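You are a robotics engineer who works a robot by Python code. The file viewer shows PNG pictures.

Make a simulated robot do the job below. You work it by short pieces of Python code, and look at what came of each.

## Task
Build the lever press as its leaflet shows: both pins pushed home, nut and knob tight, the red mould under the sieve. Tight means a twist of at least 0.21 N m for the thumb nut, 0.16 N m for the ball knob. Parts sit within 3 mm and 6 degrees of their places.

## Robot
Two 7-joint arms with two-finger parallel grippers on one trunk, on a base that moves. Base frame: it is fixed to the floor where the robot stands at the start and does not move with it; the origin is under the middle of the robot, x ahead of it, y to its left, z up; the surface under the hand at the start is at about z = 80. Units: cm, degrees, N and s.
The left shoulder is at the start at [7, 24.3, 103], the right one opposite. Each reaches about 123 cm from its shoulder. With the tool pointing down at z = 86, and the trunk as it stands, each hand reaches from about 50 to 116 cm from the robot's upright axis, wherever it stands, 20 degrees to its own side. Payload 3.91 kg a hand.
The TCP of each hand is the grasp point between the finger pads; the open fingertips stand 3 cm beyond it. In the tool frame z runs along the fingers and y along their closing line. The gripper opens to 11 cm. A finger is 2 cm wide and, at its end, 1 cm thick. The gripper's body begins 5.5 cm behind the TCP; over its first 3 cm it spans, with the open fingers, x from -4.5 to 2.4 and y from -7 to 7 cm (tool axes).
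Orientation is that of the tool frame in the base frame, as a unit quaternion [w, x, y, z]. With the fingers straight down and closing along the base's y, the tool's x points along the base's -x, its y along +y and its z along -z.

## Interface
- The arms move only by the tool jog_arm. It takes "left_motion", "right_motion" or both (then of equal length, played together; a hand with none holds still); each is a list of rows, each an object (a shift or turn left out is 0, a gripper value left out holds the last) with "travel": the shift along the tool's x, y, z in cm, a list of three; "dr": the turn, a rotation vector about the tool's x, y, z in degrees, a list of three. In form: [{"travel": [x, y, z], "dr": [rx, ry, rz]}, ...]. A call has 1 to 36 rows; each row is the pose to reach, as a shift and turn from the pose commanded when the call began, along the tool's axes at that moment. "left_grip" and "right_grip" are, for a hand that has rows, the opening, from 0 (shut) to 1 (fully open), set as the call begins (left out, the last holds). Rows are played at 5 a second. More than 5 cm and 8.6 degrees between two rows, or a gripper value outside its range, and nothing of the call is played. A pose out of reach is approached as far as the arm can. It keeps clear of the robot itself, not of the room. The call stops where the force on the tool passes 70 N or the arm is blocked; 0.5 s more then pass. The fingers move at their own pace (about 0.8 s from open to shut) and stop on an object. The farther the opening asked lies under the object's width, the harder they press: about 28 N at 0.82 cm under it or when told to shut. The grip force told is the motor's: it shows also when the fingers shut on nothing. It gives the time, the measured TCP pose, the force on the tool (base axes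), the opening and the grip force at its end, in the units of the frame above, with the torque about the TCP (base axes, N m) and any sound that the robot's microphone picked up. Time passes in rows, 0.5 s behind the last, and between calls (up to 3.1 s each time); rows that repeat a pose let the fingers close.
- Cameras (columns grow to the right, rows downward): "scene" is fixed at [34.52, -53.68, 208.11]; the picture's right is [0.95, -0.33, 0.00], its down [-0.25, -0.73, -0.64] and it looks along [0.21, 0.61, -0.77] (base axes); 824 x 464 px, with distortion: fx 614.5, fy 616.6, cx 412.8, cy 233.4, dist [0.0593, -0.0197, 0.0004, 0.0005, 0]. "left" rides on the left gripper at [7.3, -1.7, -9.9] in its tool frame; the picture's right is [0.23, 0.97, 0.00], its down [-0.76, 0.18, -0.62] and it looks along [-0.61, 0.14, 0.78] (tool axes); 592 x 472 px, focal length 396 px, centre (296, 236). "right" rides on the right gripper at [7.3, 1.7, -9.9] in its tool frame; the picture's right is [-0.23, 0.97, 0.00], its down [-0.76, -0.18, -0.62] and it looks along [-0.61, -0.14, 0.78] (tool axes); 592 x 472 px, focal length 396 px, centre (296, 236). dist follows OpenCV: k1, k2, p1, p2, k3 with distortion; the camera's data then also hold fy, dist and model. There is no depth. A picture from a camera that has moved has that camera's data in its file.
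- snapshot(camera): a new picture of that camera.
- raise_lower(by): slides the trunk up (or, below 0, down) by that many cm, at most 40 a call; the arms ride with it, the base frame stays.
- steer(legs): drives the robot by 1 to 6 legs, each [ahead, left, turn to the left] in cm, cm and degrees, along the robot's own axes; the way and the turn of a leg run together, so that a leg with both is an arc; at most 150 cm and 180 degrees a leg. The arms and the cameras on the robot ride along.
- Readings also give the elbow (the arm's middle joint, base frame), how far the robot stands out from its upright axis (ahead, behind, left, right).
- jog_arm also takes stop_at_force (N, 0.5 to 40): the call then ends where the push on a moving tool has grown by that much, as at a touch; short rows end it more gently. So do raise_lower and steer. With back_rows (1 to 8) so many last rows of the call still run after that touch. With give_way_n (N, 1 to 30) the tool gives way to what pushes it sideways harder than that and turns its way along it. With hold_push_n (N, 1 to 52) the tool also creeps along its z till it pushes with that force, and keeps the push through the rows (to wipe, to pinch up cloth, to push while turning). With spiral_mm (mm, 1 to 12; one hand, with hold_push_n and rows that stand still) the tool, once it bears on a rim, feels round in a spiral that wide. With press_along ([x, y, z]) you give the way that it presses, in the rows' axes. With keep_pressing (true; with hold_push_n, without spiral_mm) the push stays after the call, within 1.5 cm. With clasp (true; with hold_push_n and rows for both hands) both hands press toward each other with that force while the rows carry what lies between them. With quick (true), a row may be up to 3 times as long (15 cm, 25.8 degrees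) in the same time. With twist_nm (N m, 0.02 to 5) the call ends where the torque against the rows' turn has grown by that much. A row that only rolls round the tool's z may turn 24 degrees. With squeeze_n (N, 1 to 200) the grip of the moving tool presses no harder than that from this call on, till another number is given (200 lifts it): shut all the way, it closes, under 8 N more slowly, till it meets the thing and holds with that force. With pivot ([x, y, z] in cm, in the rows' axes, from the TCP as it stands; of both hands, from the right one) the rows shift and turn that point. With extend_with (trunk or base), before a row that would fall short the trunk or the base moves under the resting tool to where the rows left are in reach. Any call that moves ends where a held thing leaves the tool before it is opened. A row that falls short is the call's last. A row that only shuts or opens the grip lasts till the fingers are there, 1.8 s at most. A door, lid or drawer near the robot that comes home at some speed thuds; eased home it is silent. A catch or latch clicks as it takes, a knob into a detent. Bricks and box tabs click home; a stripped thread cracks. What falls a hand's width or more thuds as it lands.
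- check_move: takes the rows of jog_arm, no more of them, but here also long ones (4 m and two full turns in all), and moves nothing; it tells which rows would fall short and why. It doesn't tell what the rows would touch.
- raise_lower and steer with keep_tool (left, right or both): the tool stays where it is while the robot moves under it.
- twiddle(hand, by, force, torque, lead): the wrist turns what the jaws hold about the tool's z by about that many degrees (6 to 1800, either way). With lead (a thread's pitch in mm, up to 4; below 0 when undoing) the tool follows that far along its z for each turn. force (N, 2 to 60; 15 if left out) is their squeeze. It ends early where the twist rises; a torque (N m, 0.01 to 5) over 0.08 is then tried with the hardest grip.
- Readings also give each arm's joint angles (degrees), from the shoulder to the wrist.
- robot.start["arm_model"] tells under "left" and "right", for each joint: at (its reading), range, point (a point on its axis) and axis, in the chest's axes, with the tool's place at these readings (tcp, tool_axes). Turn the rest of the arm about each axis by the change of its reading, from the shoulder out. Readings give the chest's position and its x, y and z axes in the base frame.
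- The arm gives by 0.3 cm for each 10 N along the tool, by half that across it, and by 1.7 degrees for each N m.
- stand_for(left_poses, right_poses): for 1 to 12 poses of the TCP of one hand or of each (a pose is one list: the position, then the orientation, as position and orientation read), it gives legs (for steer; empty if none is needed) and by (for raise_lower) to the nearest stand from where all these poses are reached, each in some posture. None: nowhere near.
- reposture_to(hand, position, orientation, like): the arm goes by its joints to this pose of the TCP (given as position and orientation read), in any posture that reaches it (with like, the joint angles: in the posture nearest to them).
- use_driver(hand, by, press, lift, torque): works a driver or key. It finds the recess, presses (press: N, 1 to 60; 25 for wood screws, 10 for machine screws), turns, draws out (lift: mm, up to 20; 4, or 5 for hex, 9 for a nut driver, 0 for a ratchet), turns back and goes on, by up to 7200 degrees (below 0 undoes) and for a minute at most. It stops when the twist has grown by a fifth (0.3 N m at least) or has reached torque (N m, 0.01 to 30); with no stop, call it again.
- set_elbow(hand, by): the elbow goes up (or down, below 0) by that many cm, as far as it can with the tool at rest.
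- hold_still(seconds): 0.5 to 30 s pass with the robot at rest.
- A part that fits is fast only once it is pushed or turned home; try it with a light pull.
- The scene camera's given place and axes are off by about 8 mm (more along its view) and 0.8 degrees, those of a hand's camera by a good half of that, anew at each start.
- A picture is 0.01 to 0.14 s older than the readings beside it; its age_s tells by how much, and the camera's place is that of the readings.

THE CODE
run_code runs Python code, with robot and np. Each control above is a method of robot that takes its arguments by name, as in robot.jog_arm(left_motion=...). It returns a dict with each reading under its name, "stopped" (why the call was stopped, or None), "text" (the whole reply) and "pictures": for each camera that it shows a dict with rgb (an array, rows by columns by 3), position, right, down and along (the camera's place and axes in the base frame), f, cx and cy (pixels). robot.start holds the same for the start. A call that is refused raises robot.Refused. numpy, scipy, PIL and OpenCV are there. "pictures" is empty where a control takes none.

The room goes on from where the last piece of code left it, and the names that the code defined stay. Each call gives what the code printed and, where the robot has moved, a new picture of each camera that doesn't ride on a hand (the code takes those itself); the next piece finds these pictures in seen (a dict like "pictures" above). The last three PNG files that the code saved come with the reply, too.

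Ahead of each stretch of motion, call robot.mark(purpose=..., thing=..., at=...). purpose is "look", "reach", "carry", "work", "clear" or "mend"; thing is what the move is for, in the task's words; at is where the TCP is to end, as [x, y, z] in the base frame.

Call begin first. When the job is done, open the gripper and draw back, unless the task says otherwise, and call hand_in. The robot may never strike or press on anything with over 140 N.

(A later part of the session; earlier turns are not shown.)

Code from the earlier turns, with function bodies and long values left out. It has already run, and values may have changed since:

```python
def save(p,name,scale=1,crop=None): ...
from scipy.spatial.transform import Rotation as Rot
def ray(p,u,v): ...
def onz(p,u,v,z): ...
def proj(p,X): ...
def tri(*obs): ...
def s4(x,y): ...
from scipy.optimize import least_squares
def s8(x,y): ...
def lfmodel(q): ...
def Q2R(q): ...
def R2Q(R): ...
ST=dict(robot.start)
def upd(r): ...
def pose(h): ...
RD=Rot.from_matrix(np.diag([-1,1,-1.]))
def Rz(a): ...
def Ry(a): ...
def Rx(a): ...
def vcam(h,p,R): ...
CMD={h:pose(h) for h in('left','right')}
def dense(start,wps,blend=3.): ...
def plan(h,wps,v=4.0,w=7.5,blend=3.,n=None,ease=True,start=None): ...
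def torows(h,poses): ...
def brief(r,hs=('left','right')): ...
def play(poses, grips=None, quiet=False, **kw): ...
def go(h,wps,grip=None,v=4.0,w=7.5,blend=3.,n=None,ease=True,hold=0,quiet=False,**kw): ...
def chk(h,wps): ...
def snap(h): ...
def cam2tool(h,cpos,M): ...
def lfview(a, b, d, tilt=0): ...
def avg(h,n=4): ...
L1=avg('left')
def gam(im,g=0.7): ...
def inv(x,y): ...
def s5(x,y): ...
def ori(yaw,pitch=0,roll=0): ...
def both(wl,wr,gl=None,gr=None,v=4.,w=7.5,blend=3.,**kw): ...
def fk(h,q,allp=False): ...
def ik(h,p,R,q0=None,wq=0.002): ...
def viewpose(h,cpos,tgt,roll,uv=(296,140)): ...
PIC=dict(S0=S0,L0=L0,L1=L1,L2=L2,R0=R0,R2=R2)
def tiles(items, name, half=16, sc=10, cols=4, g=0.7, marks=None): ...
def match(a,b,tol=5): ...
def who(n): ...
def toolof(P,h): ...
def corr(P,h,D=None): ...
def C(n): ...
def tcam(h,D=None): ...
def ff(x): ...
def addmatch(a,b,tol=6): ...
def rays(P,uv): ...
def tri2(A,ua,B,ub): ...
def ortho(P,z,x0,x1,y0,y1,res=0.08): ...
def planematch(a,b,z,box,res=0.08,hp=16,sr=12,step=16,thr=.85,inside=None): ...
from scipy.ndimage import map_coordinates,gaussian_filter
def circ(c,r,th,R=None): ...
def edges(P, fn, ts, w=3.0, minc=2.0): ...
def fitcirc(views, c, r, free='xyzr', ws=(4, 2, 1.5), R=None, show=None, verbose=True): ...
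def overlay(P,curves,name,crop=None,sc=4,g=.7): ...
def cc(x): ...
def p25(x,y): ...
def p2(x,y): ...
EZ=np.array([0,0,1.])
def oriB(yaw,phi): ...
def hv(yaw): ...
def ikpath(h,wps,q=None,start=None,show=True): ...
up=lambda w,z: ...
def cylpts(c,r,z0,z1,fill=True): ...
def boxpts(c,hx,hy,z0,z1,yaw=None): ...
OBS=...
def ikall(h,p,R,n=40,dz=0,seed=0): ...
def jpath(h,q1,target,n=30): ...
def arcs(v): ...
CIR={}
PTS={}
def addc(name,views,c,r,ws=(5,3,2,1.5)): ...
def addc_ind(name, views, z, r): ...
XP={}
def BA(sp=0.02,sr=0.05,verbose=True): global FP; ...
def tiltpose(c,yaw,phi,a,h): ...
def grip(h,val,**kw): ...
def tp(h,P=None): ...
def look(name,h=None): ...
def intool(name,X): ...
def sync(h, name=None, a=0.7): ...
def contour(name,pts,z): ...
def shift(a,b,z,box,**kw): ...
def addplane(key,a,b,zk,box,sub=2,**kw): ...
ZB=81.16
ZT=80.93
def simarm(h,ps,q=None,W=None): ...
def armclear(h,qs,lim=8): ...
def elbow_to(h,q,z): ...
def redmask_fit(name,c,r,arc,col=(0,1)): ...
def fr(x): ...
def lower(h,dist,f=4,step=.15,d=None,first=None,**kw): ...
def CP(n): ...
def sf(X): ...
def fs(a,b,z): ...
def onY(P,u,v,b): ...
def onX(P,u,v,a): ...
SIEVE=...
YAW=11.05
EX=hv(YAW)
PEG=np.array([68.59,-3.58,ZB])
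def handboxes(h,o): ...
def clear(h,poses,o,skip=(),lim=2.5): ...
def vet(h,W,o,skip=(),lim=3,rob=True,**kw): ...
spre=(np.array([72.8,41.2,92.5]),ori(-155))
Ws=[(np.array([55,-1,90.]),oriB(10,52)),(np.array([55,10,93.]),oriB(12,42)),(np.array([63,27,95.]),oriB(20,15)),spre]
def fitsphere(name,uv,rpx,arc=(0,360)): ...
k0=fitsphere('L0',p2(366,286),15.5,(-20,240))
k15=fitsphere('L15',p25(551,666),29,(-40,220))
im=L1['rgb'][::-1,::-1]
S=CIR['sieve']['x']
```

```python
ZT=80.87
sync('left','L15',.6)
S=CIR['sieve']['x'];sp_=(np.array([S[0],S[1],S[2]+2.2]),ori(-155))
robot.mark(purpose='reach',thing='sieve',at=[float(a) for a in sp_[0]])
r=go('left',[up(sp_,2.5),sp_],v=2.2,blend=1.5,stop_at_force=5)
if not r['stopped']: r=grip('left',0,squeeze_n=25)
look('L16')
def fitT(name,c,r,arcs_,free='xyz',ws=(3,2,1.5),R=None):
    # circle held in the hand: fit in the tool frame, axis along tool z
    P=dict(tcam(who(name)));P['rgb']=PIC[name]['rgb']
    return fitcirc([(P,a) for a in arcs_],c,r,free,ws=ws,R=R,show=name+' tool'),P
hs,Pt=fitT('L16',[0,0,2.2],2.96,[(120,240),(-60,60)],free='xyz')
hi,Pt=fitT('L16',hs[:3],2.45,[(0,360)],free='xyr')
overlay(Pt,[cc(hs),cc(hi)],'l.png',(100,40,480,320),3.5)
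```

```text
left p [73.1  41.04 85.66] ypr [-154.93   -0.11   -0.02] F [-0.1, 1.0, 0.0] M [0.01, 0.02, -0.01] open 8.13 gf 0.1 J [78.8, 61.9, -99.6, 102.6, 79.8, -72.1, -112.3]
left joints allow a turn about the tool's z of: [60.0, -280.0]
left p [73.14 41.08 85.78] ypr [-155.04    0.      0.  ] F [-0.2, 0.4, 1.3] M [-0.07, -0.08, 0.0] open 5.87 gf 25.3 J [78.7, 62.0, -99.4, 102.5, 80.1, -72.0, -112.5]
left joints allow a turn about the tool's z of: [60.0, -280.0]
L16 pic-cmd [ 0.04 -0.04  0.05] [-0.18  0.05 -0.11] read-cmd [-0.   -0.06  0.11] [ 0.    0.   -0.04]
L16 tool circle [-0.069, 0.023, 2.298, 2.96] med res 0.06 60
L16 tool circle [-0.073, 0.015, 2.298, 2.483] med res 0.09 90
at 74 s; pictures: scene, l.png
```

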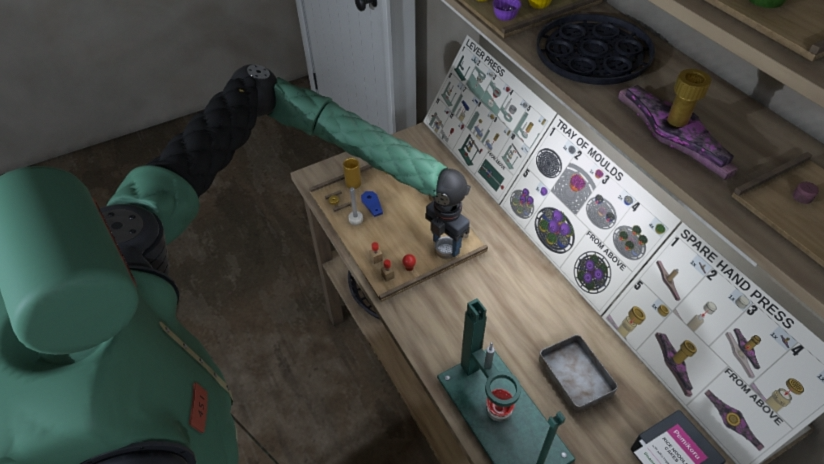

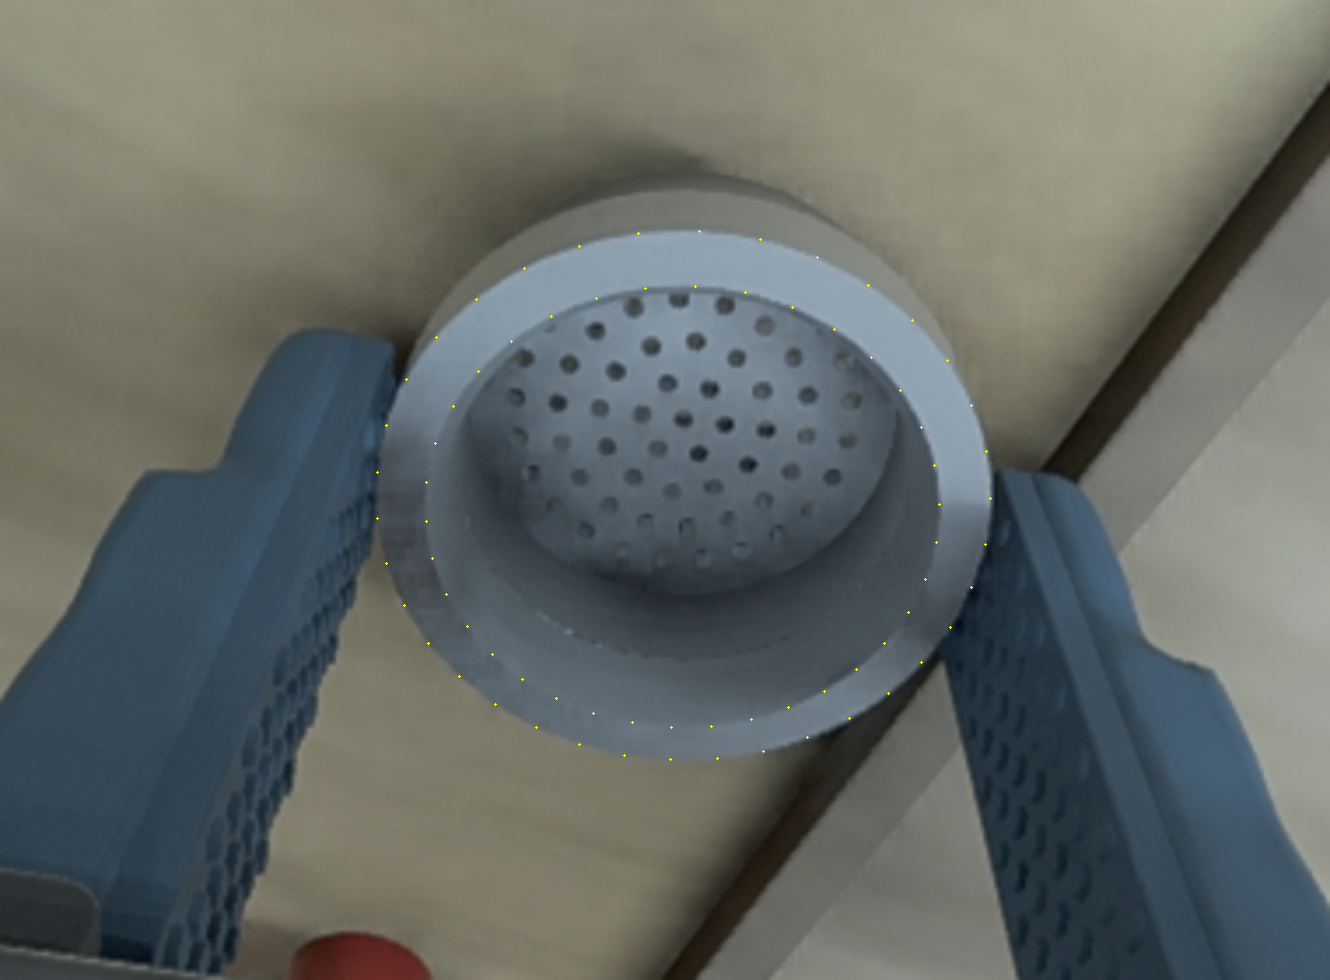

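```python
del OBS['sieve']
HS=np.array([-0.07,0.02,2.3]);Ry_=ori(-46)
ts=fs(0,0,91.2+1.05)-Ry_.apply(HS);print(ts)
W=[up(sp_,7),(np.array([76,24,101.]),ori(-110)),(np.array([77,8,103.]),ori(-70)),(np.array([73,-3,102.5]),Ry_),(ts+EZ*6.5,Ry_),(ts+EZ*3.8,Ry_)]
ps=vet('left',W,5.9,lim=4,blend=2.5)
def heldclear(ps,pts,skip=()):
    from scipy.spatial import cKDTree
    res={}
    for n,X in OBS.items():
        if n in skip: continue
        T=cKDTree(X);d=[T.query(p+R.apply(pts))[0].min() for p,R in ps]
        if min(d)<4: res[n]=(round(min(d),2),int(np.argmin(d)))
    print('held',res)
heldclear(ps,cylpts((0,0),2.96,2.3,4.9),('table',))
```

```text
[68.53 -3.54 94.55]
clear 20 {'floor': (3.51, 'f-t', 0), 'post': (2.79, 'body', 13), 'stud': (2.65, 'f+m', 19)}
arm {} end q [ 85.  26. -94. 108.  84. -86.  36.] elbow [ 57.  45. 123.]
every row is in reach
held {'lever': (np.float64(2.88), 0), 'ring': (np.float64(2.37), 19), 'stud': (np.float64(1.65), 19)}
at 74 s; pictures: scene
```

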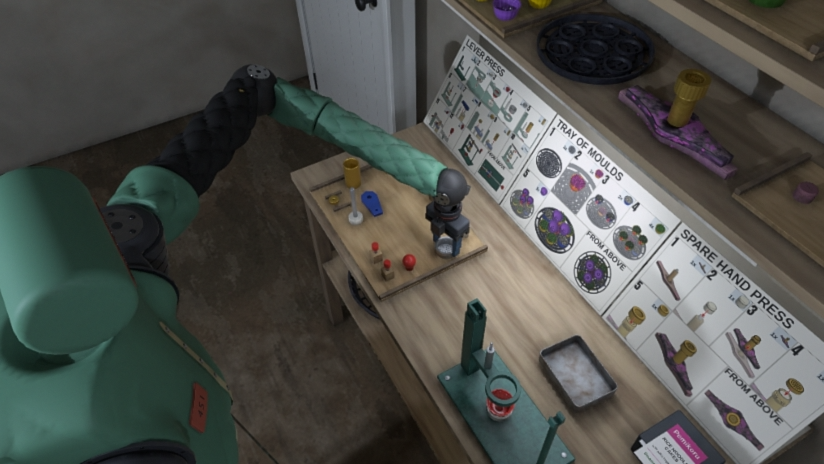

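```python
robot.mark(purpose='carry',thing='sieve into the ring',at=[float(a) for a in ts])
r=go('left',W,blend=2.5);print(ST['left_elbow'])
look('L17');look('R10')
p,R=toolof(PIC['L17'],'left');x=p+R.apply(HS);print(x)
overlay('L17',[cc(np.r_[x,2.96]),cc(np.r_[PEG[:2],91.2,3.8]),cc(np.r_[PEG[:2],91.2,2.95]),cc(np.r_[fs(0,5.5,98),.85])],'l.png',(0,0,592,380),2.5)
overlay('R10',[cc(np.r_[x,2.96]),cc(np.r_[PEG[:2],91.2,3.8])],'r.png',(230,40,470,220),5)
```

```text
left p [68.4  -3.6  98.26] ypr [-46.26  -0.27   0.24] F [0.4, -0.4, -2.4] M [-0.01, 0.02, -0.02] open 5.83 gf 24.4 J [85.5, 26.9, -94.5, 108.5, 83.3, -84.9, 35.9]
left joints allow a turn about the tool's z of: [200.0, -140.0]
[56.81, 45.38, 122.73]
L17 pic-cmd [-0.13  0.01 -0.13] [ 0.09 -0.38 -0.35] read-cmd [-0.13 -0.06 -0.09] [-0.03 -0.36 -0.26]
R10 pic-cmd [ 0.07 -0.19 -0.11] [-0.09  0.32 -0.14] read-cmd [ 0.07 -0.26  0.22] [ 0.16  0.24 -0.07]
[68.47 -3.57 95.92]
at 79 s; pictures: scene, l.png, r.png
```

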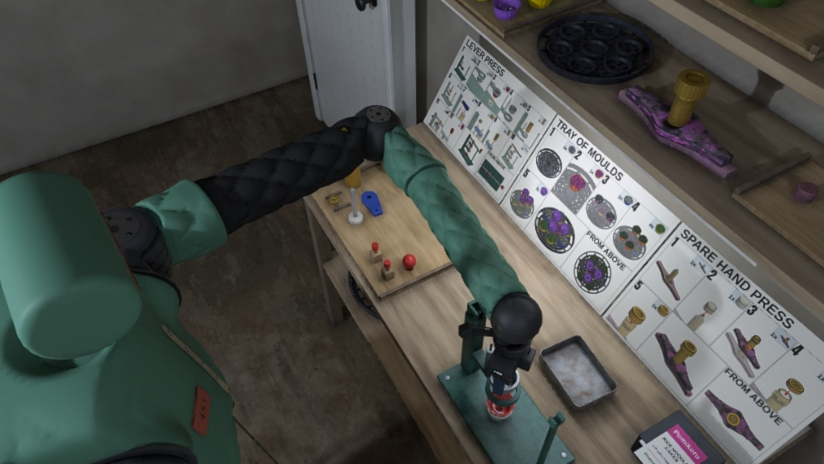

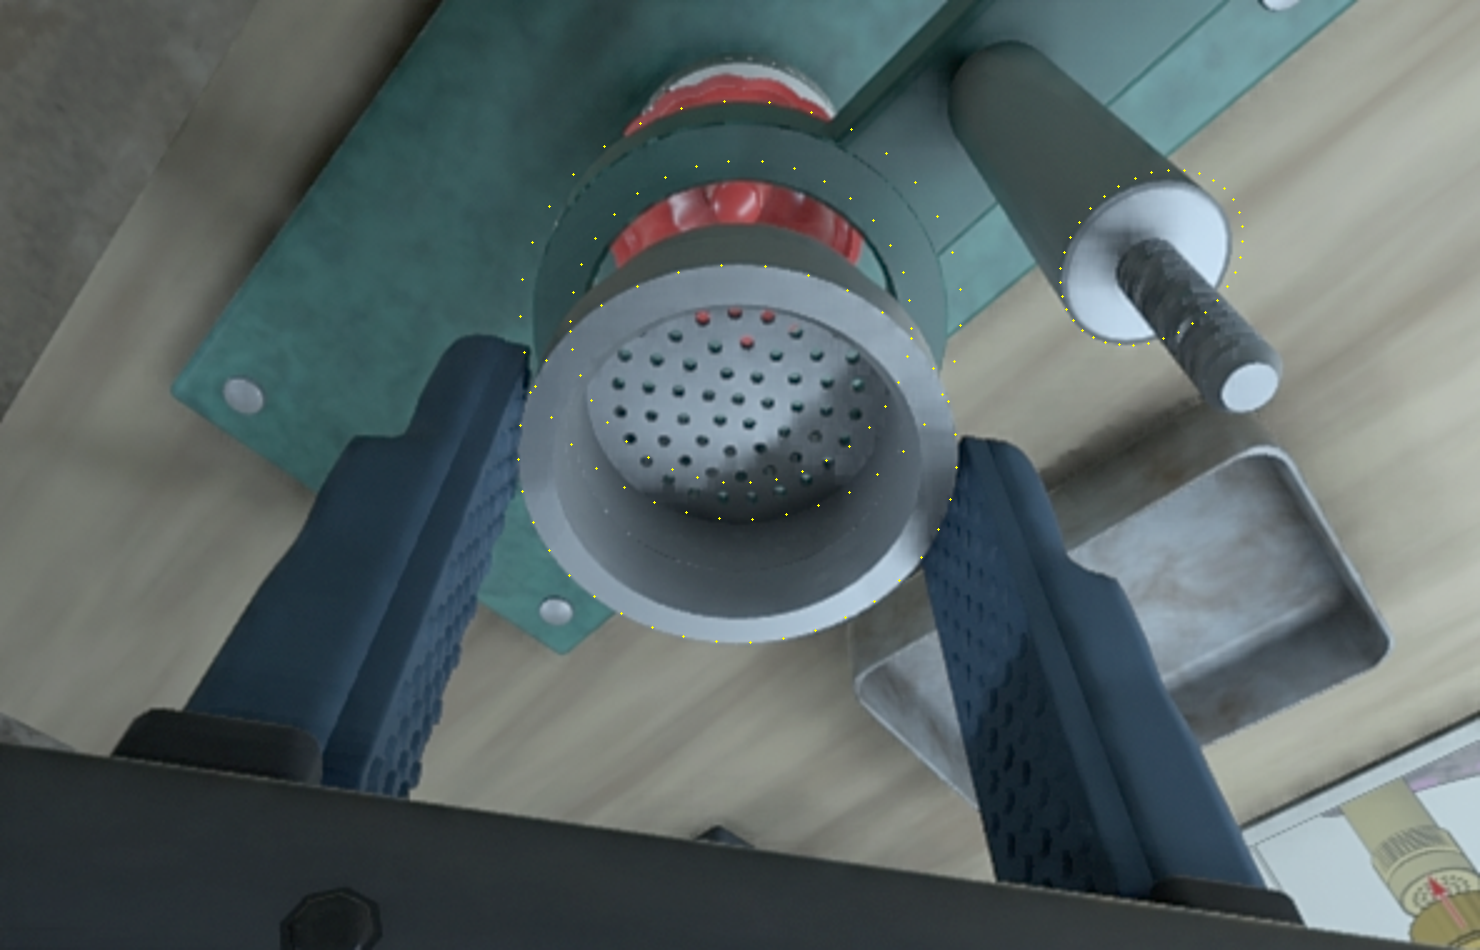

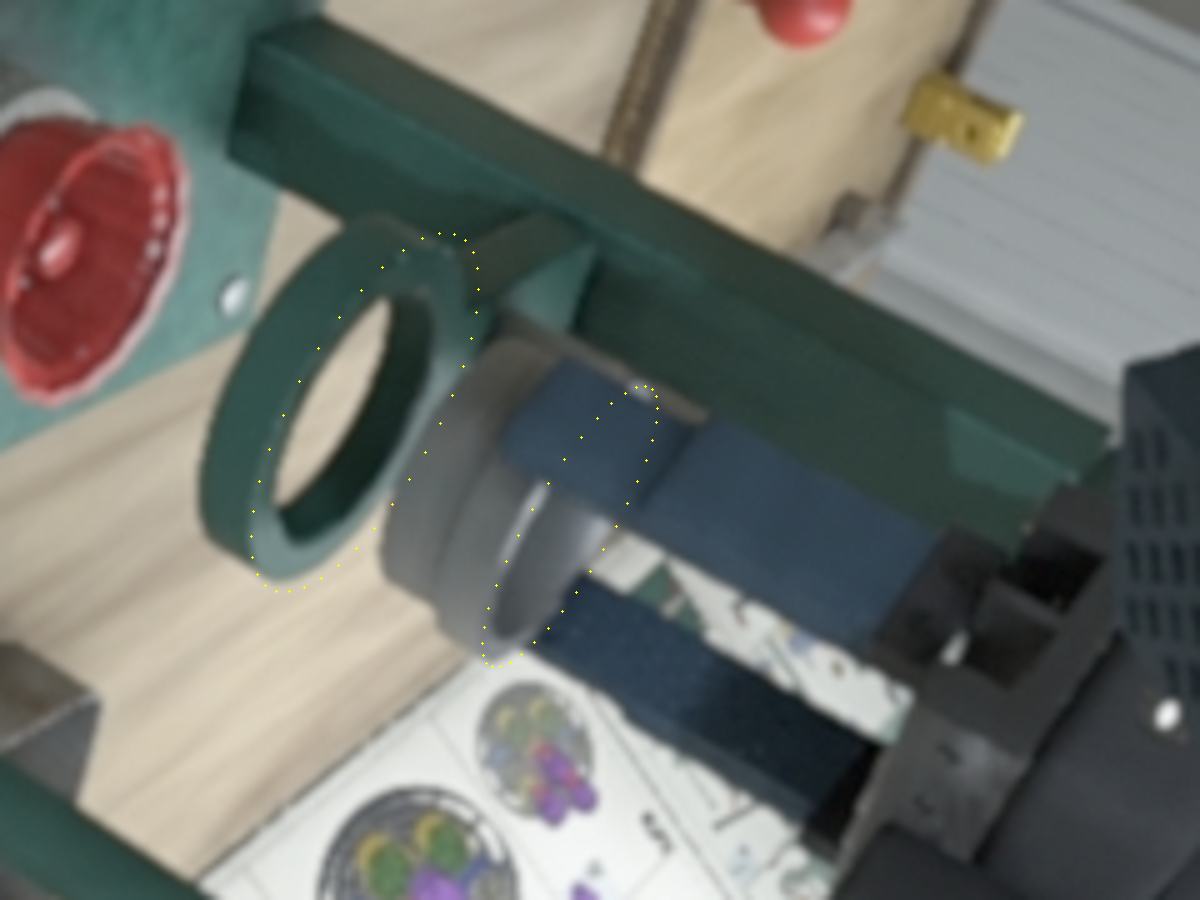

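```python
addplane('b6_17','L6','L17','base',(58,78,-22,10),res=.06,step=12,thr=.8)
addplane('bR2_17','R2','L17','base',(58,78,-22,10),res=.07,step=12,thr=.8)
addplane('b6_13','L6','L13','base',(60,78,-18,10),res=.05,step=12,thr=.85)
addplane('b6_12','L6','L12','base',(60,78,-18,10),res=.05,step=14,thr=.85)
def blob(name,uv,r=8):
    P=PIC[name];g=P['rgb'].astype(float);g=g[...,0]-.5*g[...,1]+.3*g[...,2];u,v=uv
    for _ in range(3):
        u0,v0=int(round(u)),int(round(v));w=g[v0-r:v0+r+1,u0-r:u0+r+1];yy,xx=np.mgrid[-r:r+1,-r:r+1]
        bg=np.median(w[np.hypot(xx,yy)>r-1]);pk=np.median(w[np.hypot(xx,yy)<3]);m=np.clip((w-bg)/(pk-bg)*2-.4,0,1)*(np.hypot(xx,yy)<=r)
        u,v=u0+(m*xx).sum()/m.sum(),v0+(m*yy).sum()/m.sum()
    return (name,u,v)
PTS['scrA']+=[blob('L17',p25(243,396),13),blob('L12',p25(1419,653),15)];PTS['scrB']+=[blob('L17',p25(555,611),11),blob('L12',p25(1358,172),14),blob('L13',p2(1118,331),15)]
def addc_pts(name,obs,x0):
    # obs: (pic,[px...]) hand-picked edge points, refined along the normal
    E=[]
    for n,pts in obs:
        P=C(n);X=np.array([onz(P,*q,x0[2]) for q in pts]);s=least_squares(lambda q:np.linalg.norm(X[:,:2]-q[:2],axis=1)-q[2],np.r_[x0[:2],x0[3]]).x
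        t=np.arctan2(X[:,1]-s[1],X[:,0]-s[0]);x=np.r_[s[:2],x0[2],s[2]]
        uv=proj(P,circ(x[:3],x[3],t));tt=proj(P,circ(x[:3],x[3],t+1e-3))-uv;tt/=np.linalg.norm(tt,axis=1,keepdims=True)
        E.append((n,np.array(pts),np.c_[tt[:,1],-tt[:,0]],t));print(name,n,x)
    CIR[name]=dict(x=np.array(x0,float),E=E)
addc_pts('ring',[('L13',[p2(*q) for q in((350,28),(308,150),(325,290),(420,440),(560,525),(720,550),(880,508),(975,410),(1013,270),(980,120),(900,20))]),
 ('L17',[p25(*q) for q in((532,310),(560,220),(640,148),(730,121),(820,139),(900,200),(946,290))]),
 ('R2',[p25(*q) for q in((650,310),(680,375),(749,393),(815,370),(849,290))])],[68.6,-3.6,91.1,3.65])
addc_ind('shoul',[('L17',p25(1146,262),(60,330)),('R2',(387.6,151.1),(60,330))],98,.8)
addc_ind('stip',[('L17',p25(1250,388))],100.45,.22);xs=CIR.pop('stip')['x'];PTS['studtip']=[o for o in PTS['studtip']]+[('L17',*proj(C('L17'),xs[:3]))]
BA(sp=.07,sr=.1)
def truetool(n):
    h=who(n);c=CP(n);t=tcam(h);M=np.array([c['right'],c['down'],c['along']]).T@np.array([t['right'],t['down'],t['along']]);R=Rot.from_matrix(M)
    return c['position']-R.apply(t['position']),R
p,R=truetool('L17');hs,Pt=fitT('L17',[0,0,2.2],2.96,[(120,240),(-60,60)],free='xyz')
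print(p,pose('left')[0],(R*RD.inv()).as_euler('ZYX',degrees=True),'sieve bottom',p+R.apply(hs[:3]+[0,0,2.6]))
```

```text
b6_17 29 29 [ 0.2 -0. ]
bR2_17 31 31 [ 0.01 -0.01]
b6_13 65 65 [ 0.31 -0.12]
b6_12 209 209 [ 0.18 -0.06]
ring L13 [68.93 -3.6  91.1   3.79]
ring L17 [68.71 -3.69 91.1   3.62]
ring R2 [68.83 -3.58 91.1   3.53]
shoul L17 circle [67.511, 1.758, 98.0, 0.764] med res 0.18 67
shoul R2 circle [67.549, 1.829, 98.0, 0.754] med res 0.09 67
stip L17 circle [67.589, 1.769, 100.45, 0.204] med res 0.08 90
DEL {'left': [0.124, -0.144, 0.787, 0.015, -0.423, 0.387], 'right': [0.076, 0.239, 0.307, -0.163, -0.128, -0.371], 'scene': [-0.0, 0.0, -0.0, 0.0, 0.0, 0.0]} 
sd [0.01 0.03 0.06 0.05 0.05 0.06 0.03 0.04 0.07 0.08 0.08 0.06] FP [0.95 2.93 0.05] {'tray': np.float64(80.8861051724804), 'base': np.float64(81.17780652903737)}
{'fing': 0.33, 'b2nr': 0.36, 'b2nl': 0.15, 'b2fl': 0.01, 'b1nl': 0.23, 'b1fl': 0.28, 'pin2': 0.41, 'pin1': 0.02, 'rim': 0.03, 'scrA': 0.08, 'scrB': 0.4, 'peg': 0.71, 'studtip': 0.74, 'shoulder': 0.16, 'plgtop': 0.64, 'knob': 0.05, 'dish': 0.17, 'hs': 0.23, 'hb': 0.19, 'barrel': 0.2, 'sieve': 0.12, 'ring': 0.79, 'shoul': 0.22, 't02': 0.27, 't03': 0.57, 't23': 0.54, 'b02': 0.15, 'b23': 0.25, 'b03': 0.51, 'b67': 0.2, 'b68': 0.23, 'bR2L6': 0.19, 'bR3L6': 0.28, 't34': 0.32, 't2_10': 0.43, 't0_15': 0.63, 'b6_17': 0.12, 'bR2_17': 0.21, 'b6_13': 0.16, 'b6_12': 0.18}
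pp {'L0': [0.03, 0.03, 0.03, -0.02, -0.01, 0.03], 'L10': [-0.06, -0.05, 0.02, -0.06, 0.04, 0.07], 'L12': [-0.03, -0.01, -0.03, 0.04, -0.02, 0.0], 'L13': [0.01, 0.04, 0.08, -0.1, -0.11, 0.02], 'L15': [0.02, 0.04, -0.05, -0.02, -0.06, 0.08], 'L17': [0.04, -0.01, -0.02, 0.02, -0.09, -0.02], 'L2': [-0.06, 0.01, 0.0, -0.0, 0.14, -0.02], 'L3': [0.02, -0.05, -0.01, 0.13, 0.03, -0.07], 'L4': [0.01, 0.1, -0.0, -0.07, 0.04, -0.03], 'L6': [0.02, -0.12, -0.06, 0.06, 0.02, 0.01], 'L7': [0.01, 0.01, 0.07, -0.0, 0.02, -0.06], 'L8': [0.04, 0.04, 0.06, -0.0, -0.0, -0.04], 'R0': [-0.0, -0.02, -0.01, 0.03, -0.01, -0.03], 'R2': [-0.03, -0.01, -0.03, 0.0, 0.01, -0.02], 'R3': [0.04, -0.04, -0.01, -0.01, -0.01, -0.07]}
{'b2nr': [54.14, 43.12, 83.75], 'b2nl': [53.64, 45.6, 83.74], 'b2fl': [56.15, 46.05, 83.69], 'b1nl': [54.86, 39.28, 83.83], 'b1fl': [57.36, 39.72, 83.8], 'pin2': [55.13, 44.59, 86.79], 'pin1': [56.35, 38.27, 86.87], 'rim': [52.57, 31.97, 81.85], 'scrA': [65.74, -19.09, 81.33], 'scrB': [77.1, -16.85, 81.34], 'peg': [68.58, -3.59, 81.74], 'studtip': [67.58, 1.82, 100.46], 'shoulder': [67.5, 1.79, 98.0], 'plgtop': [53.58, 59.41, 93.1], 'knob': [62.36, 39.08, 83.78]}
{'dish': [52.56, 49.46, 82.15, 2.82], 'hs': [59.83, 60.36, 81.85, 0.38], 'hb': [59.25, 65.83, 81.8, 0.67], 'barrel': [56.62, 73.43, 88.64, 2.02], 'sieve': [73.14, 41.13, 83.48, 2.95], 'ring': [68.62, -3.6, 91.37, 3.57], 'shoul': [67.5, 1.8, 98.03, 0.76]}
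L17 tool circle [-0.058, 0.023, 2.28, 2.96] med res 0.04 60
[68.39 -3.5  98.23] [68.4  -3.6  98.26] [-46.39  -0.19   0.25] sieve bottom [68.47 -3.53 93.35]
at 79 s; pictures: none, as the robot has not moved
```

```python
AX=np.array([68.60,-3.59,0]);ZR=91.36
def est(h,name=None,true=None):
    ms=[pose(h)]+([toolof(PIC[name],h)] if name else [])+([true]*3 if true else [])
    R0_=ms[0][1];return np.mean([m[0] for m in ms],0),Rot.from_rotvec(np.mean([(m[1]*R0_.inv()).as_rotvec() for m in ms],0))*R0_
def descend(h,tgt,over=.3,f=4,slow=2.2,step=.2,**kw):
    # to the target's xy and orientation in the first rows, then straight down
    p0,R0_=CMD[h];pt,Rt=tgt;dz=p0[2]-pt[2];ps=[];z=dz;i=0;rv=(Rt*R0_.inv()).as_rotvec()
    while z>-over+1e-6:
        i+=1;z-=min(.45,max(step,(z-slow))) if z>slow else step;a=min(1,i/2)
        ps.append((np.r_[p0[:2]+(pt[:2]-p0[:2])*a,pt[2]+max(z,-over)],Rot.from_rotvec(rv*a)*R0_))
    assert len(ps)<=36,len(ps)
    return play({h:ps},stop_at_force=f,**kw)
CMD['left']=est('left','L17',truetool('L17'))
HS=hs[:3];ts=np.r_[AX[:2],ZR+1.05]-Ry_.apply(HS);print(ts)
r=descend('left',(ts,Ry_),over=.35,f=5,slow=2.0,step=.25)
look('L18');look('R11')
p,R=toolof(PIC['L18'],'left');x=p+R.apply(HS);print(x)
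overlay('L18',[cc(np.r_[x,2.96]),cc(np.r_[AX[:2],ZR,3.57])],'l.png',(100,40,480,320),3.5)
overlay('R11',[cc(np.r_[x,2.96])],'r.png',(230,40,400,190),6)
```

```text
[68.54 -3.56 94.69]
STOPPED: stopped in row 14 (left hand): the force on the tool changed by as much as was asked; the commanded pose now lies on the row's line, as far along as the tool got
left p [68.59 -3.61 94.51] ypr [-45.64   0.45   0.18] F [0.3, 0.8, -1.2] M [0.03, -0.01, -0.02] open 5.83 gf 24.2 J [83.1, 26.3, -95.6, 107.0, 81.1, -83.7, 35.8]
left joints allow a turn about the tool's z of: [200.0, -140.0]
stopped in row 14 (left hand): the force on the tool changed by as much as was asked; the commanded pose now lies on the row's line, as far along as the tool got
L18 pic-cmd [-0.17  0.06 -0.  ] [-0.08 -0.01 -0.21] read-cmd [0. 0. 0.] [0. 0. 0.]
R11 pic-cmd [ 0.08 -0.17 -0.1 ] [-0.08  0.31 -0.13] read-cmd [ 0.07 -0.24  0.23] [ 0.16  0.24 -0.07]
[68.47 -3.56 92.23]
at 83 s; pictures: scene, l.png, r.png
```

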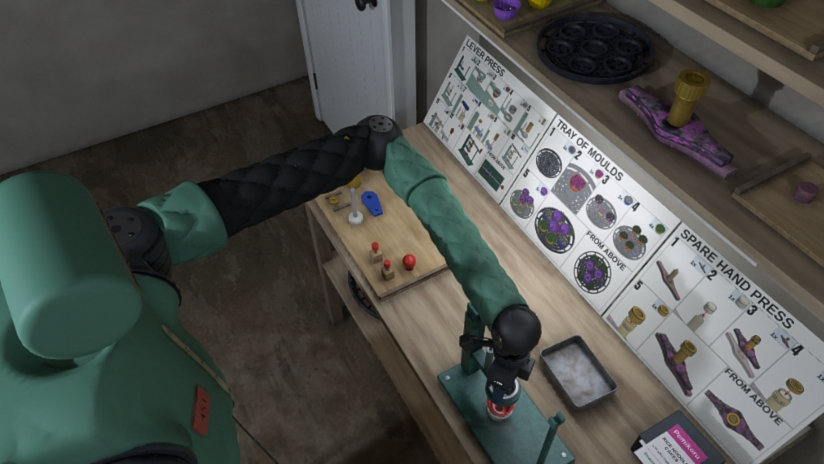

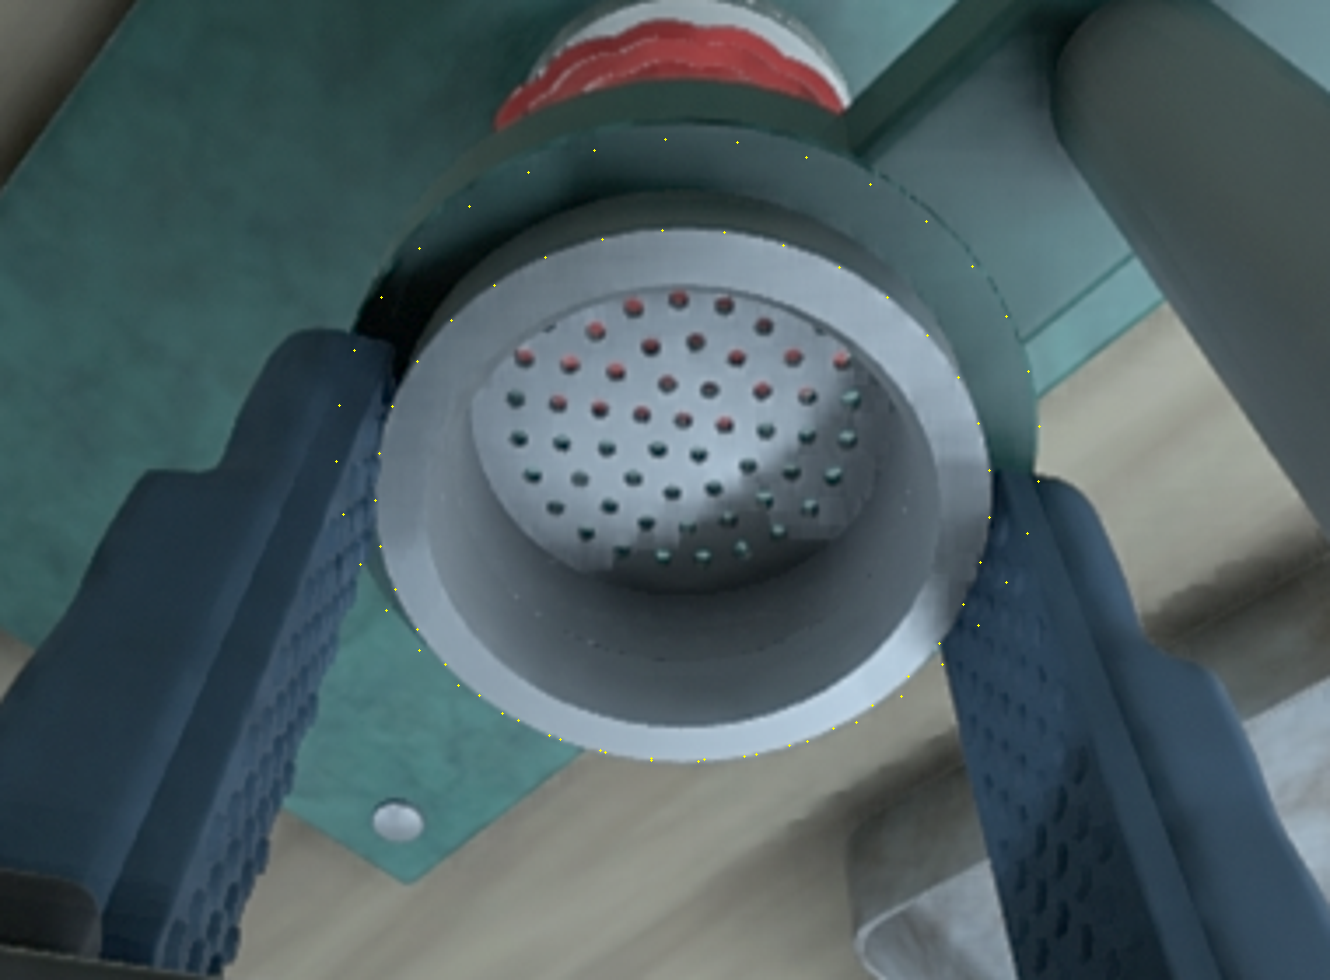

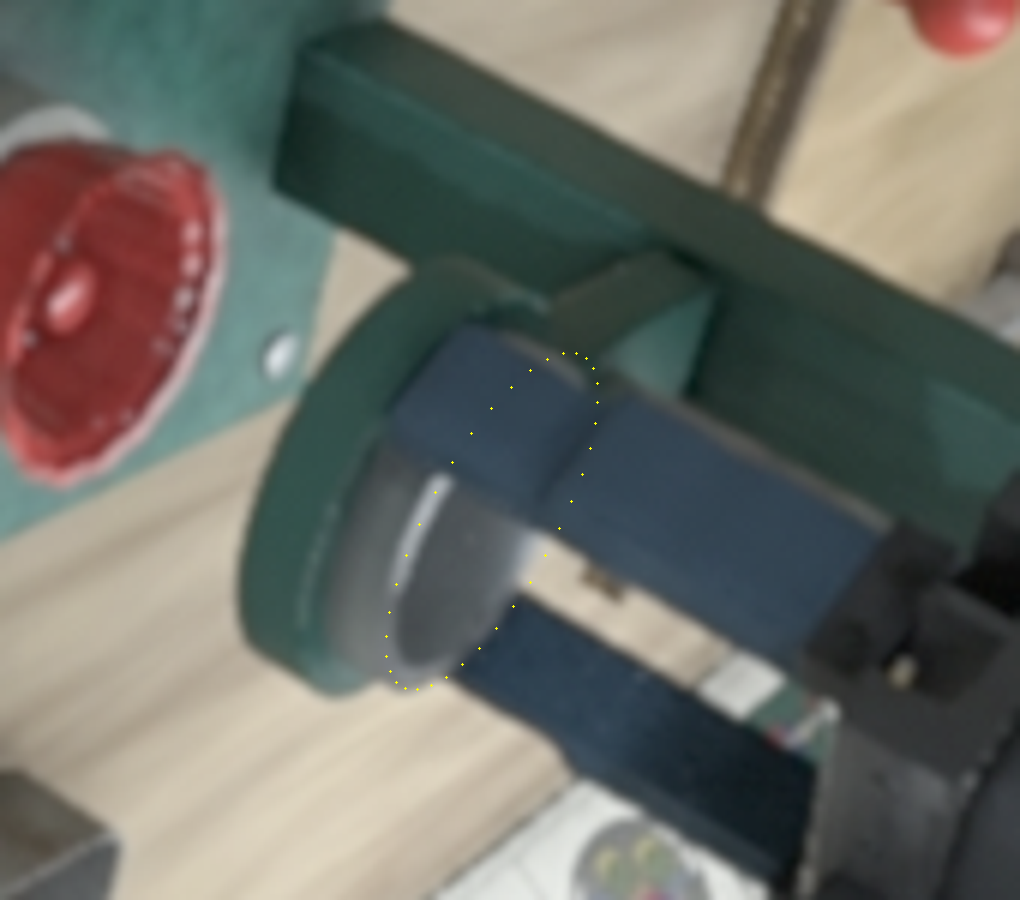

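```python
def play(poses,grips=None,quiet=False,**kw):
    args=dict(kw);start={h:CMD[h] for h in poses}
    for h in poses:
        args[h+'_motion']=torows(h,poses[h])
        if grips and grips.get(h) is not None: args[h+'_grip']=float(grips[h])
    r=upd(robot.jog_arm(**args))
    for h in poses:
        p,R=pose(h);pt,Rt=poses[h][-1]
        if any(k in kw for k in('hold_push_n','give_way_n','pivot','back_rows')): CMD[h]=(p,R)
        elif r.get('stopped'):
            pts,rs=dense(start[h],poses[h],0)
            k=np.argmin(np.linalg.norm(pts-p,axis=1)+.1*np.degrees((rs*R.inv()).magnitude()))
            CMD[h]=(pts[k],rs[k]) if np.linalg.norm(pts[k]-p)<.4 and np.degrees((rs[k]*R.inv()).magnitude())<1.2 else (p,R)
        elif np.linalg.norm(p-pt)>1.0: CMD[h]=(p,R)
        else: CMD[h]=(np.array(pt),Rt)
    if not quiet: brief(r,list(poses))
    return r
def brief(r,hs=('left','right')):
    if r.get('stopped'): print('STOPPED:',r['stopped'])
    for h in hs:
        p,R=pose(h); e=(R*RD.inv()).as_euler('ZYX',degrees=True)
        print(h,'p',p,'ypr',e,'F',ST[h+'_ft_force'],'M',ST[h+'_moment'],'open',ST[h+'_opening'],'gf',ST[h+'_finger_force'],'J',ST[h+'_joint angles'],'elb',ST[h+'_elbow'])
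    known=('time_s','left_','right_','trunk','robot x','stands','chest','left joints allow','right joints allow')
    ex=[l for l in r['text'].split('\n') if not l.startswith(known) and l!=r.get('stopped')]
    if ex: print('\n'.join(ex))
CMD['left']=(np.array([68.53,-3.58,94.5]),ori(-45.85,.3,.1))
B=CIR['barrel']['x'];bg=(np.array([B[0],B[1],B[2]+.3]),ori(-46));bpre=up(bg,7)
p0,R0_=CMD['left']
W=[(p0+EZ*9.5,Ry_),(np.array([72,0,110.]),Ry_),(np.array([70,14,111.]),Ry_),(np.array([60,58,103.]),Ry_),(bpre[0]+EZ*2+[0,-2,0],Ry_),bpre]
ps=vet('left',W,7.2,('ring',),lim=4,v=4.5,rob=False)
```

```text
clear 23 {'post': (1.8, 'f-t', 6), 'stud': (2.48, 'body', 0)}
arm {'post': (4.5, 0)} end q [ 83.  94. -96. 104.  88. -78. -36.] elbow [  7.  78. 127.]
at 83 s; pictures: none, as the robot has not moved
```

```python
W=[(p0+EZ*9,Ry_),(np.array([73.5,-1.5,109.]),Ry_),(np.array([73.5,14,110.]),Ry_),(np.array([61,58,103.]),Ry_),(bpre[0]+EZ*2+[0,-2,0],Ry_),bpre]
ps=vet('left',W,7.2,('ring',),lim=4,v=4.5,rob=False)
robot.mark(purpose='clear',thing='sieve',at=[float(a) for a in p0+EZ*9])
r=play({'left':[CMD['left']]*2+plan('left',[(p0+EZ*5,Ry_)],v=3,ease=False)},{'left':.66})
look('L19')
robot.mark(purpose='reach',thing='brass barrel',at=[float(a) for a in bg[0]])
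r=go('left',W,v=4.5)
look('L20');look('R12')
x=fitcirc([('L19',(60,330))],np.r_[AX[:2],92.3],2.96,'xyz')
overlay('L19',[cc(x),cc(np.r_[AX[:2],ZR,3.57])],'a.png',(170,20,530,220),3)
overlay('L20',[cc(B)],'l.png',(0,0,592,380),2.5)
overlay('R12',[cc(x)],'r.png',(230,40,400,190),6)
```

```text
clear 24 {'post': (1.61, 'f-t', 6), 'stud': (2.44, 'body', 0)}
arm {'post': (4.5, 0)} end q [ 83.  94. -96. 104.  88. -78. -36.] elbow [  7.  78. 127.]
left p [68.72 -3.64 99.54] ypr [-45.8   -0.04  -0.11] F [0.3, 0.2, -0.1] M [0.0, 0.01, 0.01] open 7.22 gf 0.0 J [85.4, 26.8, -92.9, 108.2, 84.1, -86.2, 36.0] elb [57.11, 45.37, 122.67]
L19 pic-cmd [ 0.26 -0.14  0.04] [-0.15 -0.05  0.15] read-cmd [ 0.19 -0.06  0.04] [-0.11  0.04  0.2 ]
left p [56.43 73.3  95.95] ypr [-45.79  -0.19  -0.17] F [0.5, 0.5, -0.4] M [0.0, -0.01, 0.0] open 7.22 gf 0.0 J [76.7, 93.6, -89.5, 103.9, 87.8, -77.1, -35.2] elb [7.38, 78.33, 126.52]
L20 pic-cmd [-0.2  -0.   -0.02] [-0.2  -0.09  0.13] read-cmd [-0.19 -0.13  0.01] [-0.26 -0.02  0.2 ]
R12 pic-cmd [ 0.05  0.06 -0.01] [-0.11  0.31 -0.17] read-cmd [ 0.09 -0.04  0.24] [-0.13  0.24  0.02]
 circle [68.77, -3.665, 92.257, 2.96] med res 0.04 67
at 90 s; pictures: scene, a.png, l.png, r.png
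```

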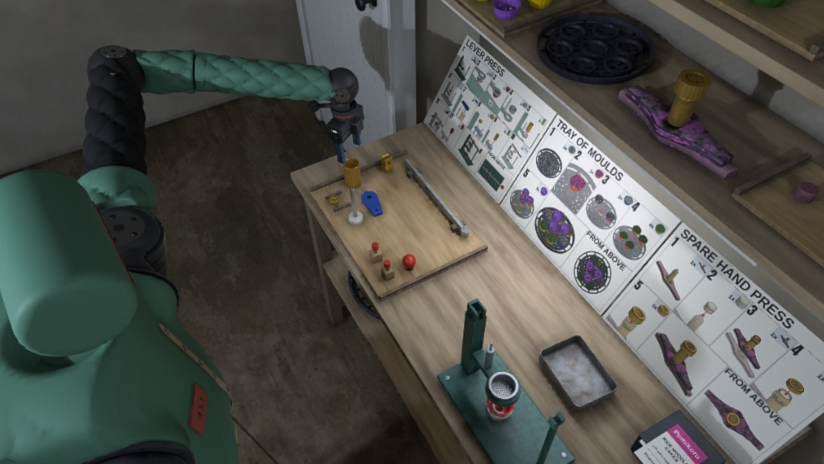

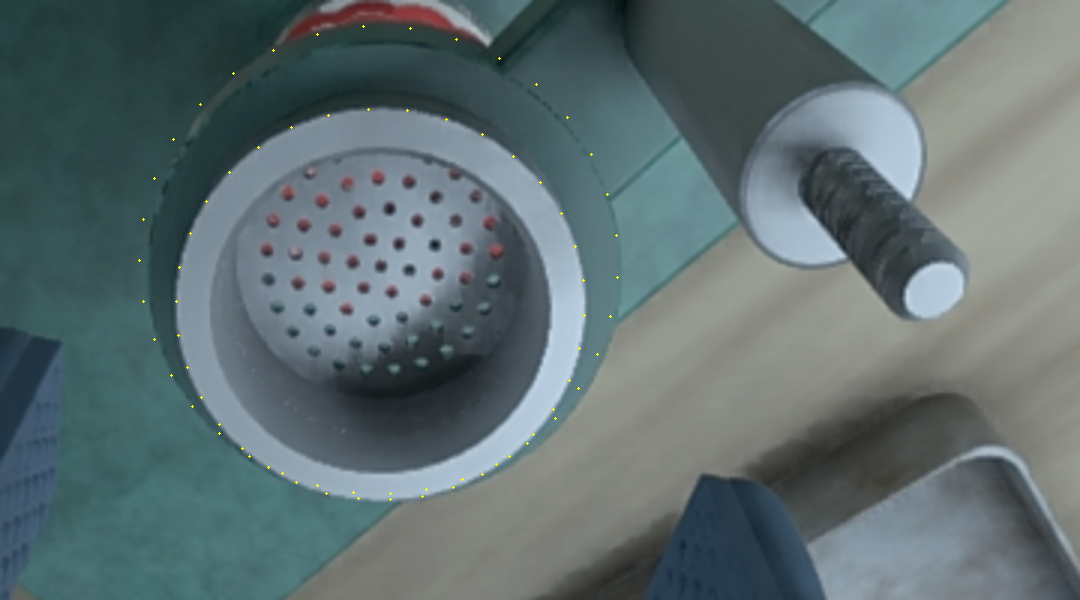

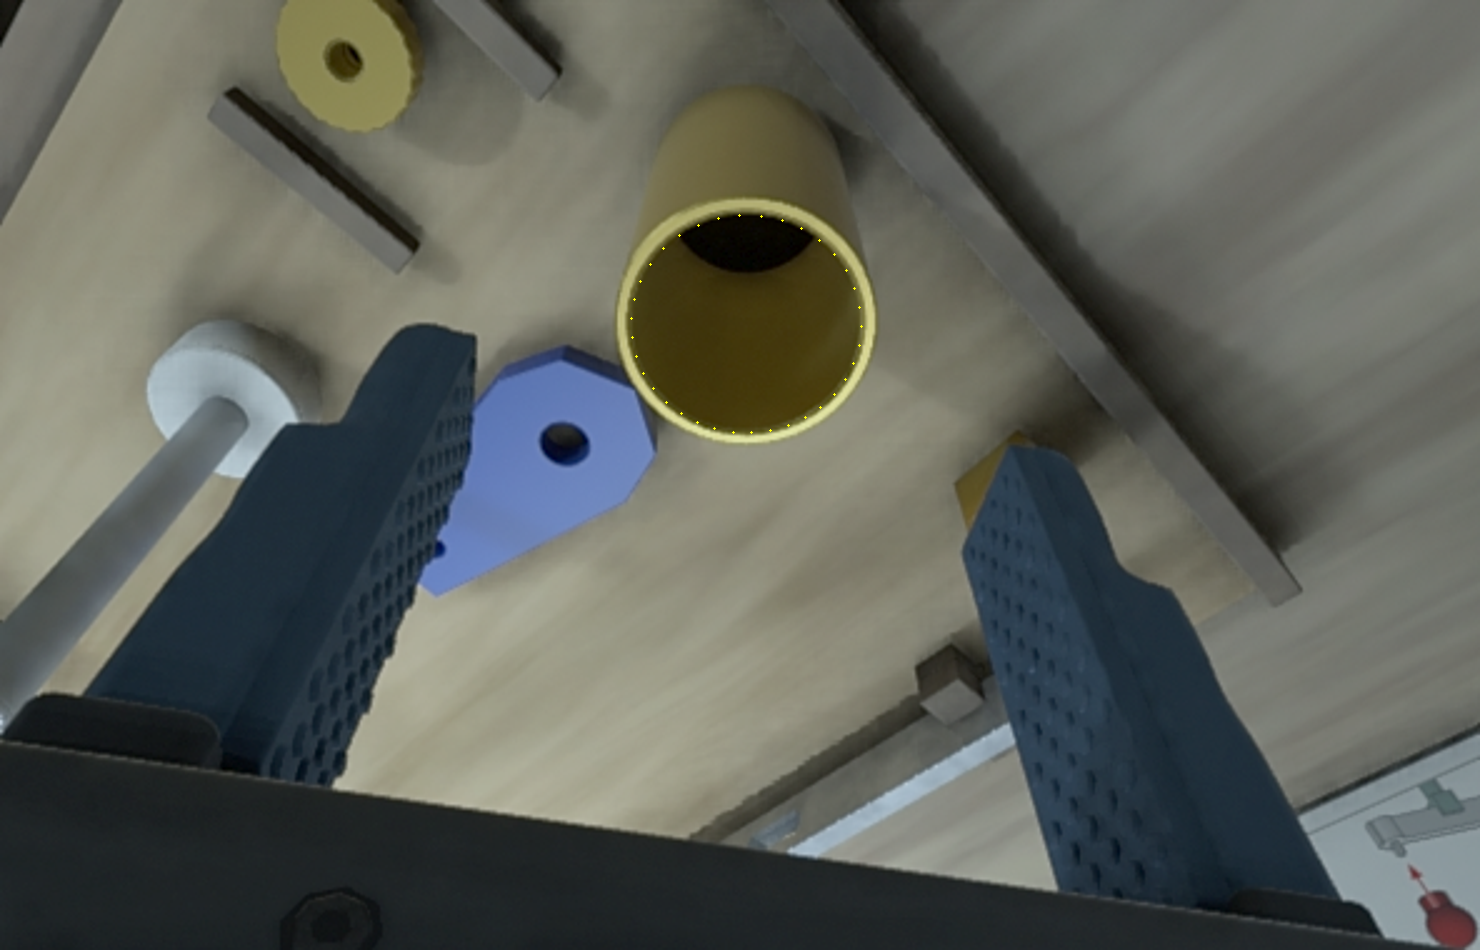

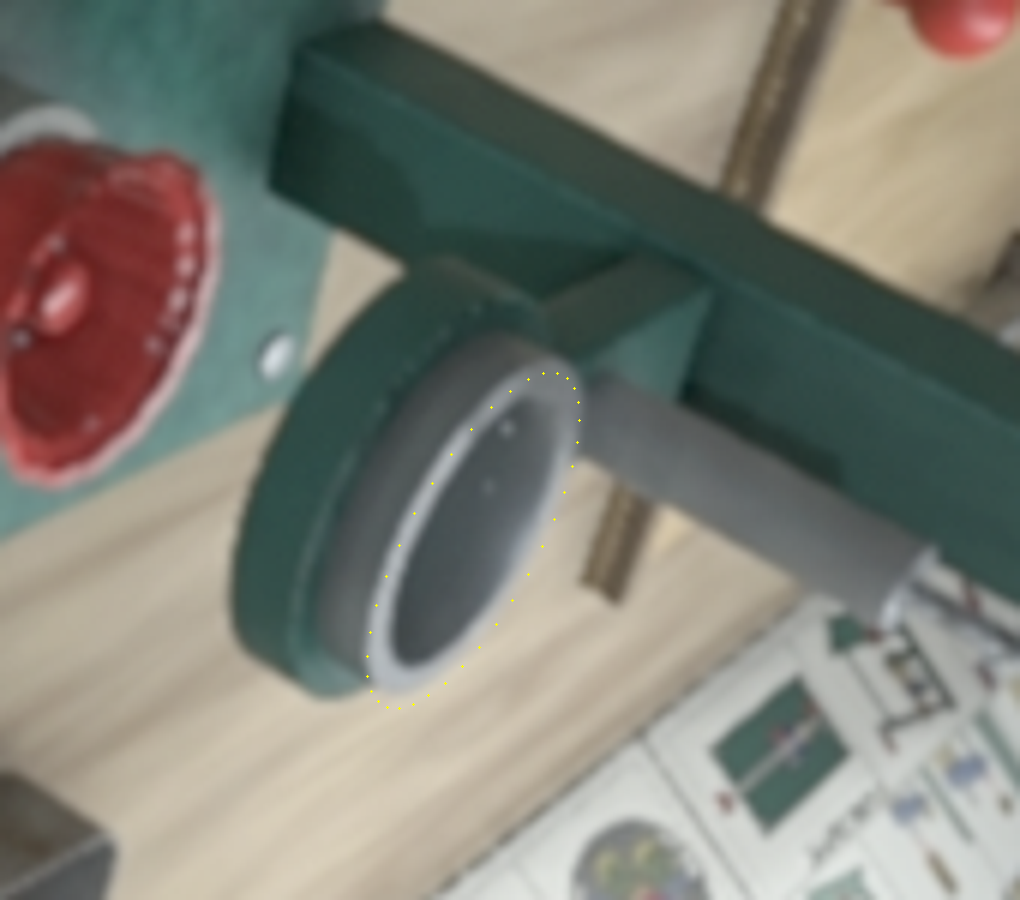

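```python
def addE(name,pic,uv,z,r,arc=(0,360),ws=(2.5,1.5,1.2)):
    P=C(pic);c=onz(P,*uv,z) if uv is not None else np.r_[CIR[name]['x'][:2],z]
    x=fitcirc([(P,arc)],c,r,'xyr',ws=ws,show=name+' '+pic)
    e,n,t=edges(P,lambda t:circ(x[:3],x[3],t),np.radians(np.arange(arc[0],arc[1],8.)),1.2)
    CIR.setdefault(name,dict(x=x,E=[]))['E'].append((pic,e,n,t));return x
addE('barrel','L20',None,88.64,2.02);addE('hb','L20',p25(564,443),81.8,.67)
bo=fitcirc([('L20',(230,400))],B[:3],2.23,'xyr',ws=(1.5,1,1))
B=CIR['barrel']['x'];bg=(np.array([B[0]-.03,B[1],B[2]+.3]),ori(-46))
CMD['left']=(CMD['left'][0]+[-.08,-.03,0],Rz(.1)*CMD['left'][1])
r=go('left',[bg],v=2.2,stop_at_force=5)
if not r['stopped']: r=grip('left',0,squeeze_n=25)
look('L21')
hb_,Pt=fitT('L21',[0,0,.3],2.02,[(0,360)],free='xyz')
hbo,Pt=fitT('L21',hb_[:3],2.23,[(120,240)],free='r',ws=(2,1))
overlay(Pt,[cc(hb_),cc(np.r_[hb_[:3]+[0,0,7.76],hbo[3]])],'l.png',(100,40,480,320),3.5)
```

```text
barrel L20 circle [56.596, 73.44, 88.64, 2.099] med res 0.06 90
hb L20 circle [59.196, 65.908, 81.8, 0.677] med res 0.04 90
 circle [56.593, 73.432, 88.642, 2.262] med res 0.11 42
left p [56.55 73.32 88.76] ypr [-45.79  -0.24  -0.27] F [0.7, 1.0, 0.0] M [0.02, -0.01, -0.02] open 7.22 gf 0.0 J [71.7, 91.4, -92.1, 101.6, 86.3, -69.6, -34.9] elb [9.11, 78.32, 125.72]
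left p [56.57 73.37 88.76] ypr [-45.8   -0.15  -0.06] F [-0.7, -0.6, 0.0] M [-0.02, 0.0, 0.01] open 4.5 gf 24.2 J [71.7, 91.4, -92.1, 101.6, 86.1, -69.7, -34.8] elb [9.11, 78.32, 125.72]
L21 pic-cmd [-0.27 -0.07 -0.07] [-0.05 -0.07  0.27] read-cmd [-0.02 -0.06 -0.18] [-0.15 -0.06  0.2 ]
L21 tool circle [0.264, -0.077, -0.223, 2.02] med res 0.44 76
L21 tool circle [0.264, -0.077, -0.223, 2.189] med res 0.28 24
at 95 s; pictures: scene, l.png
```

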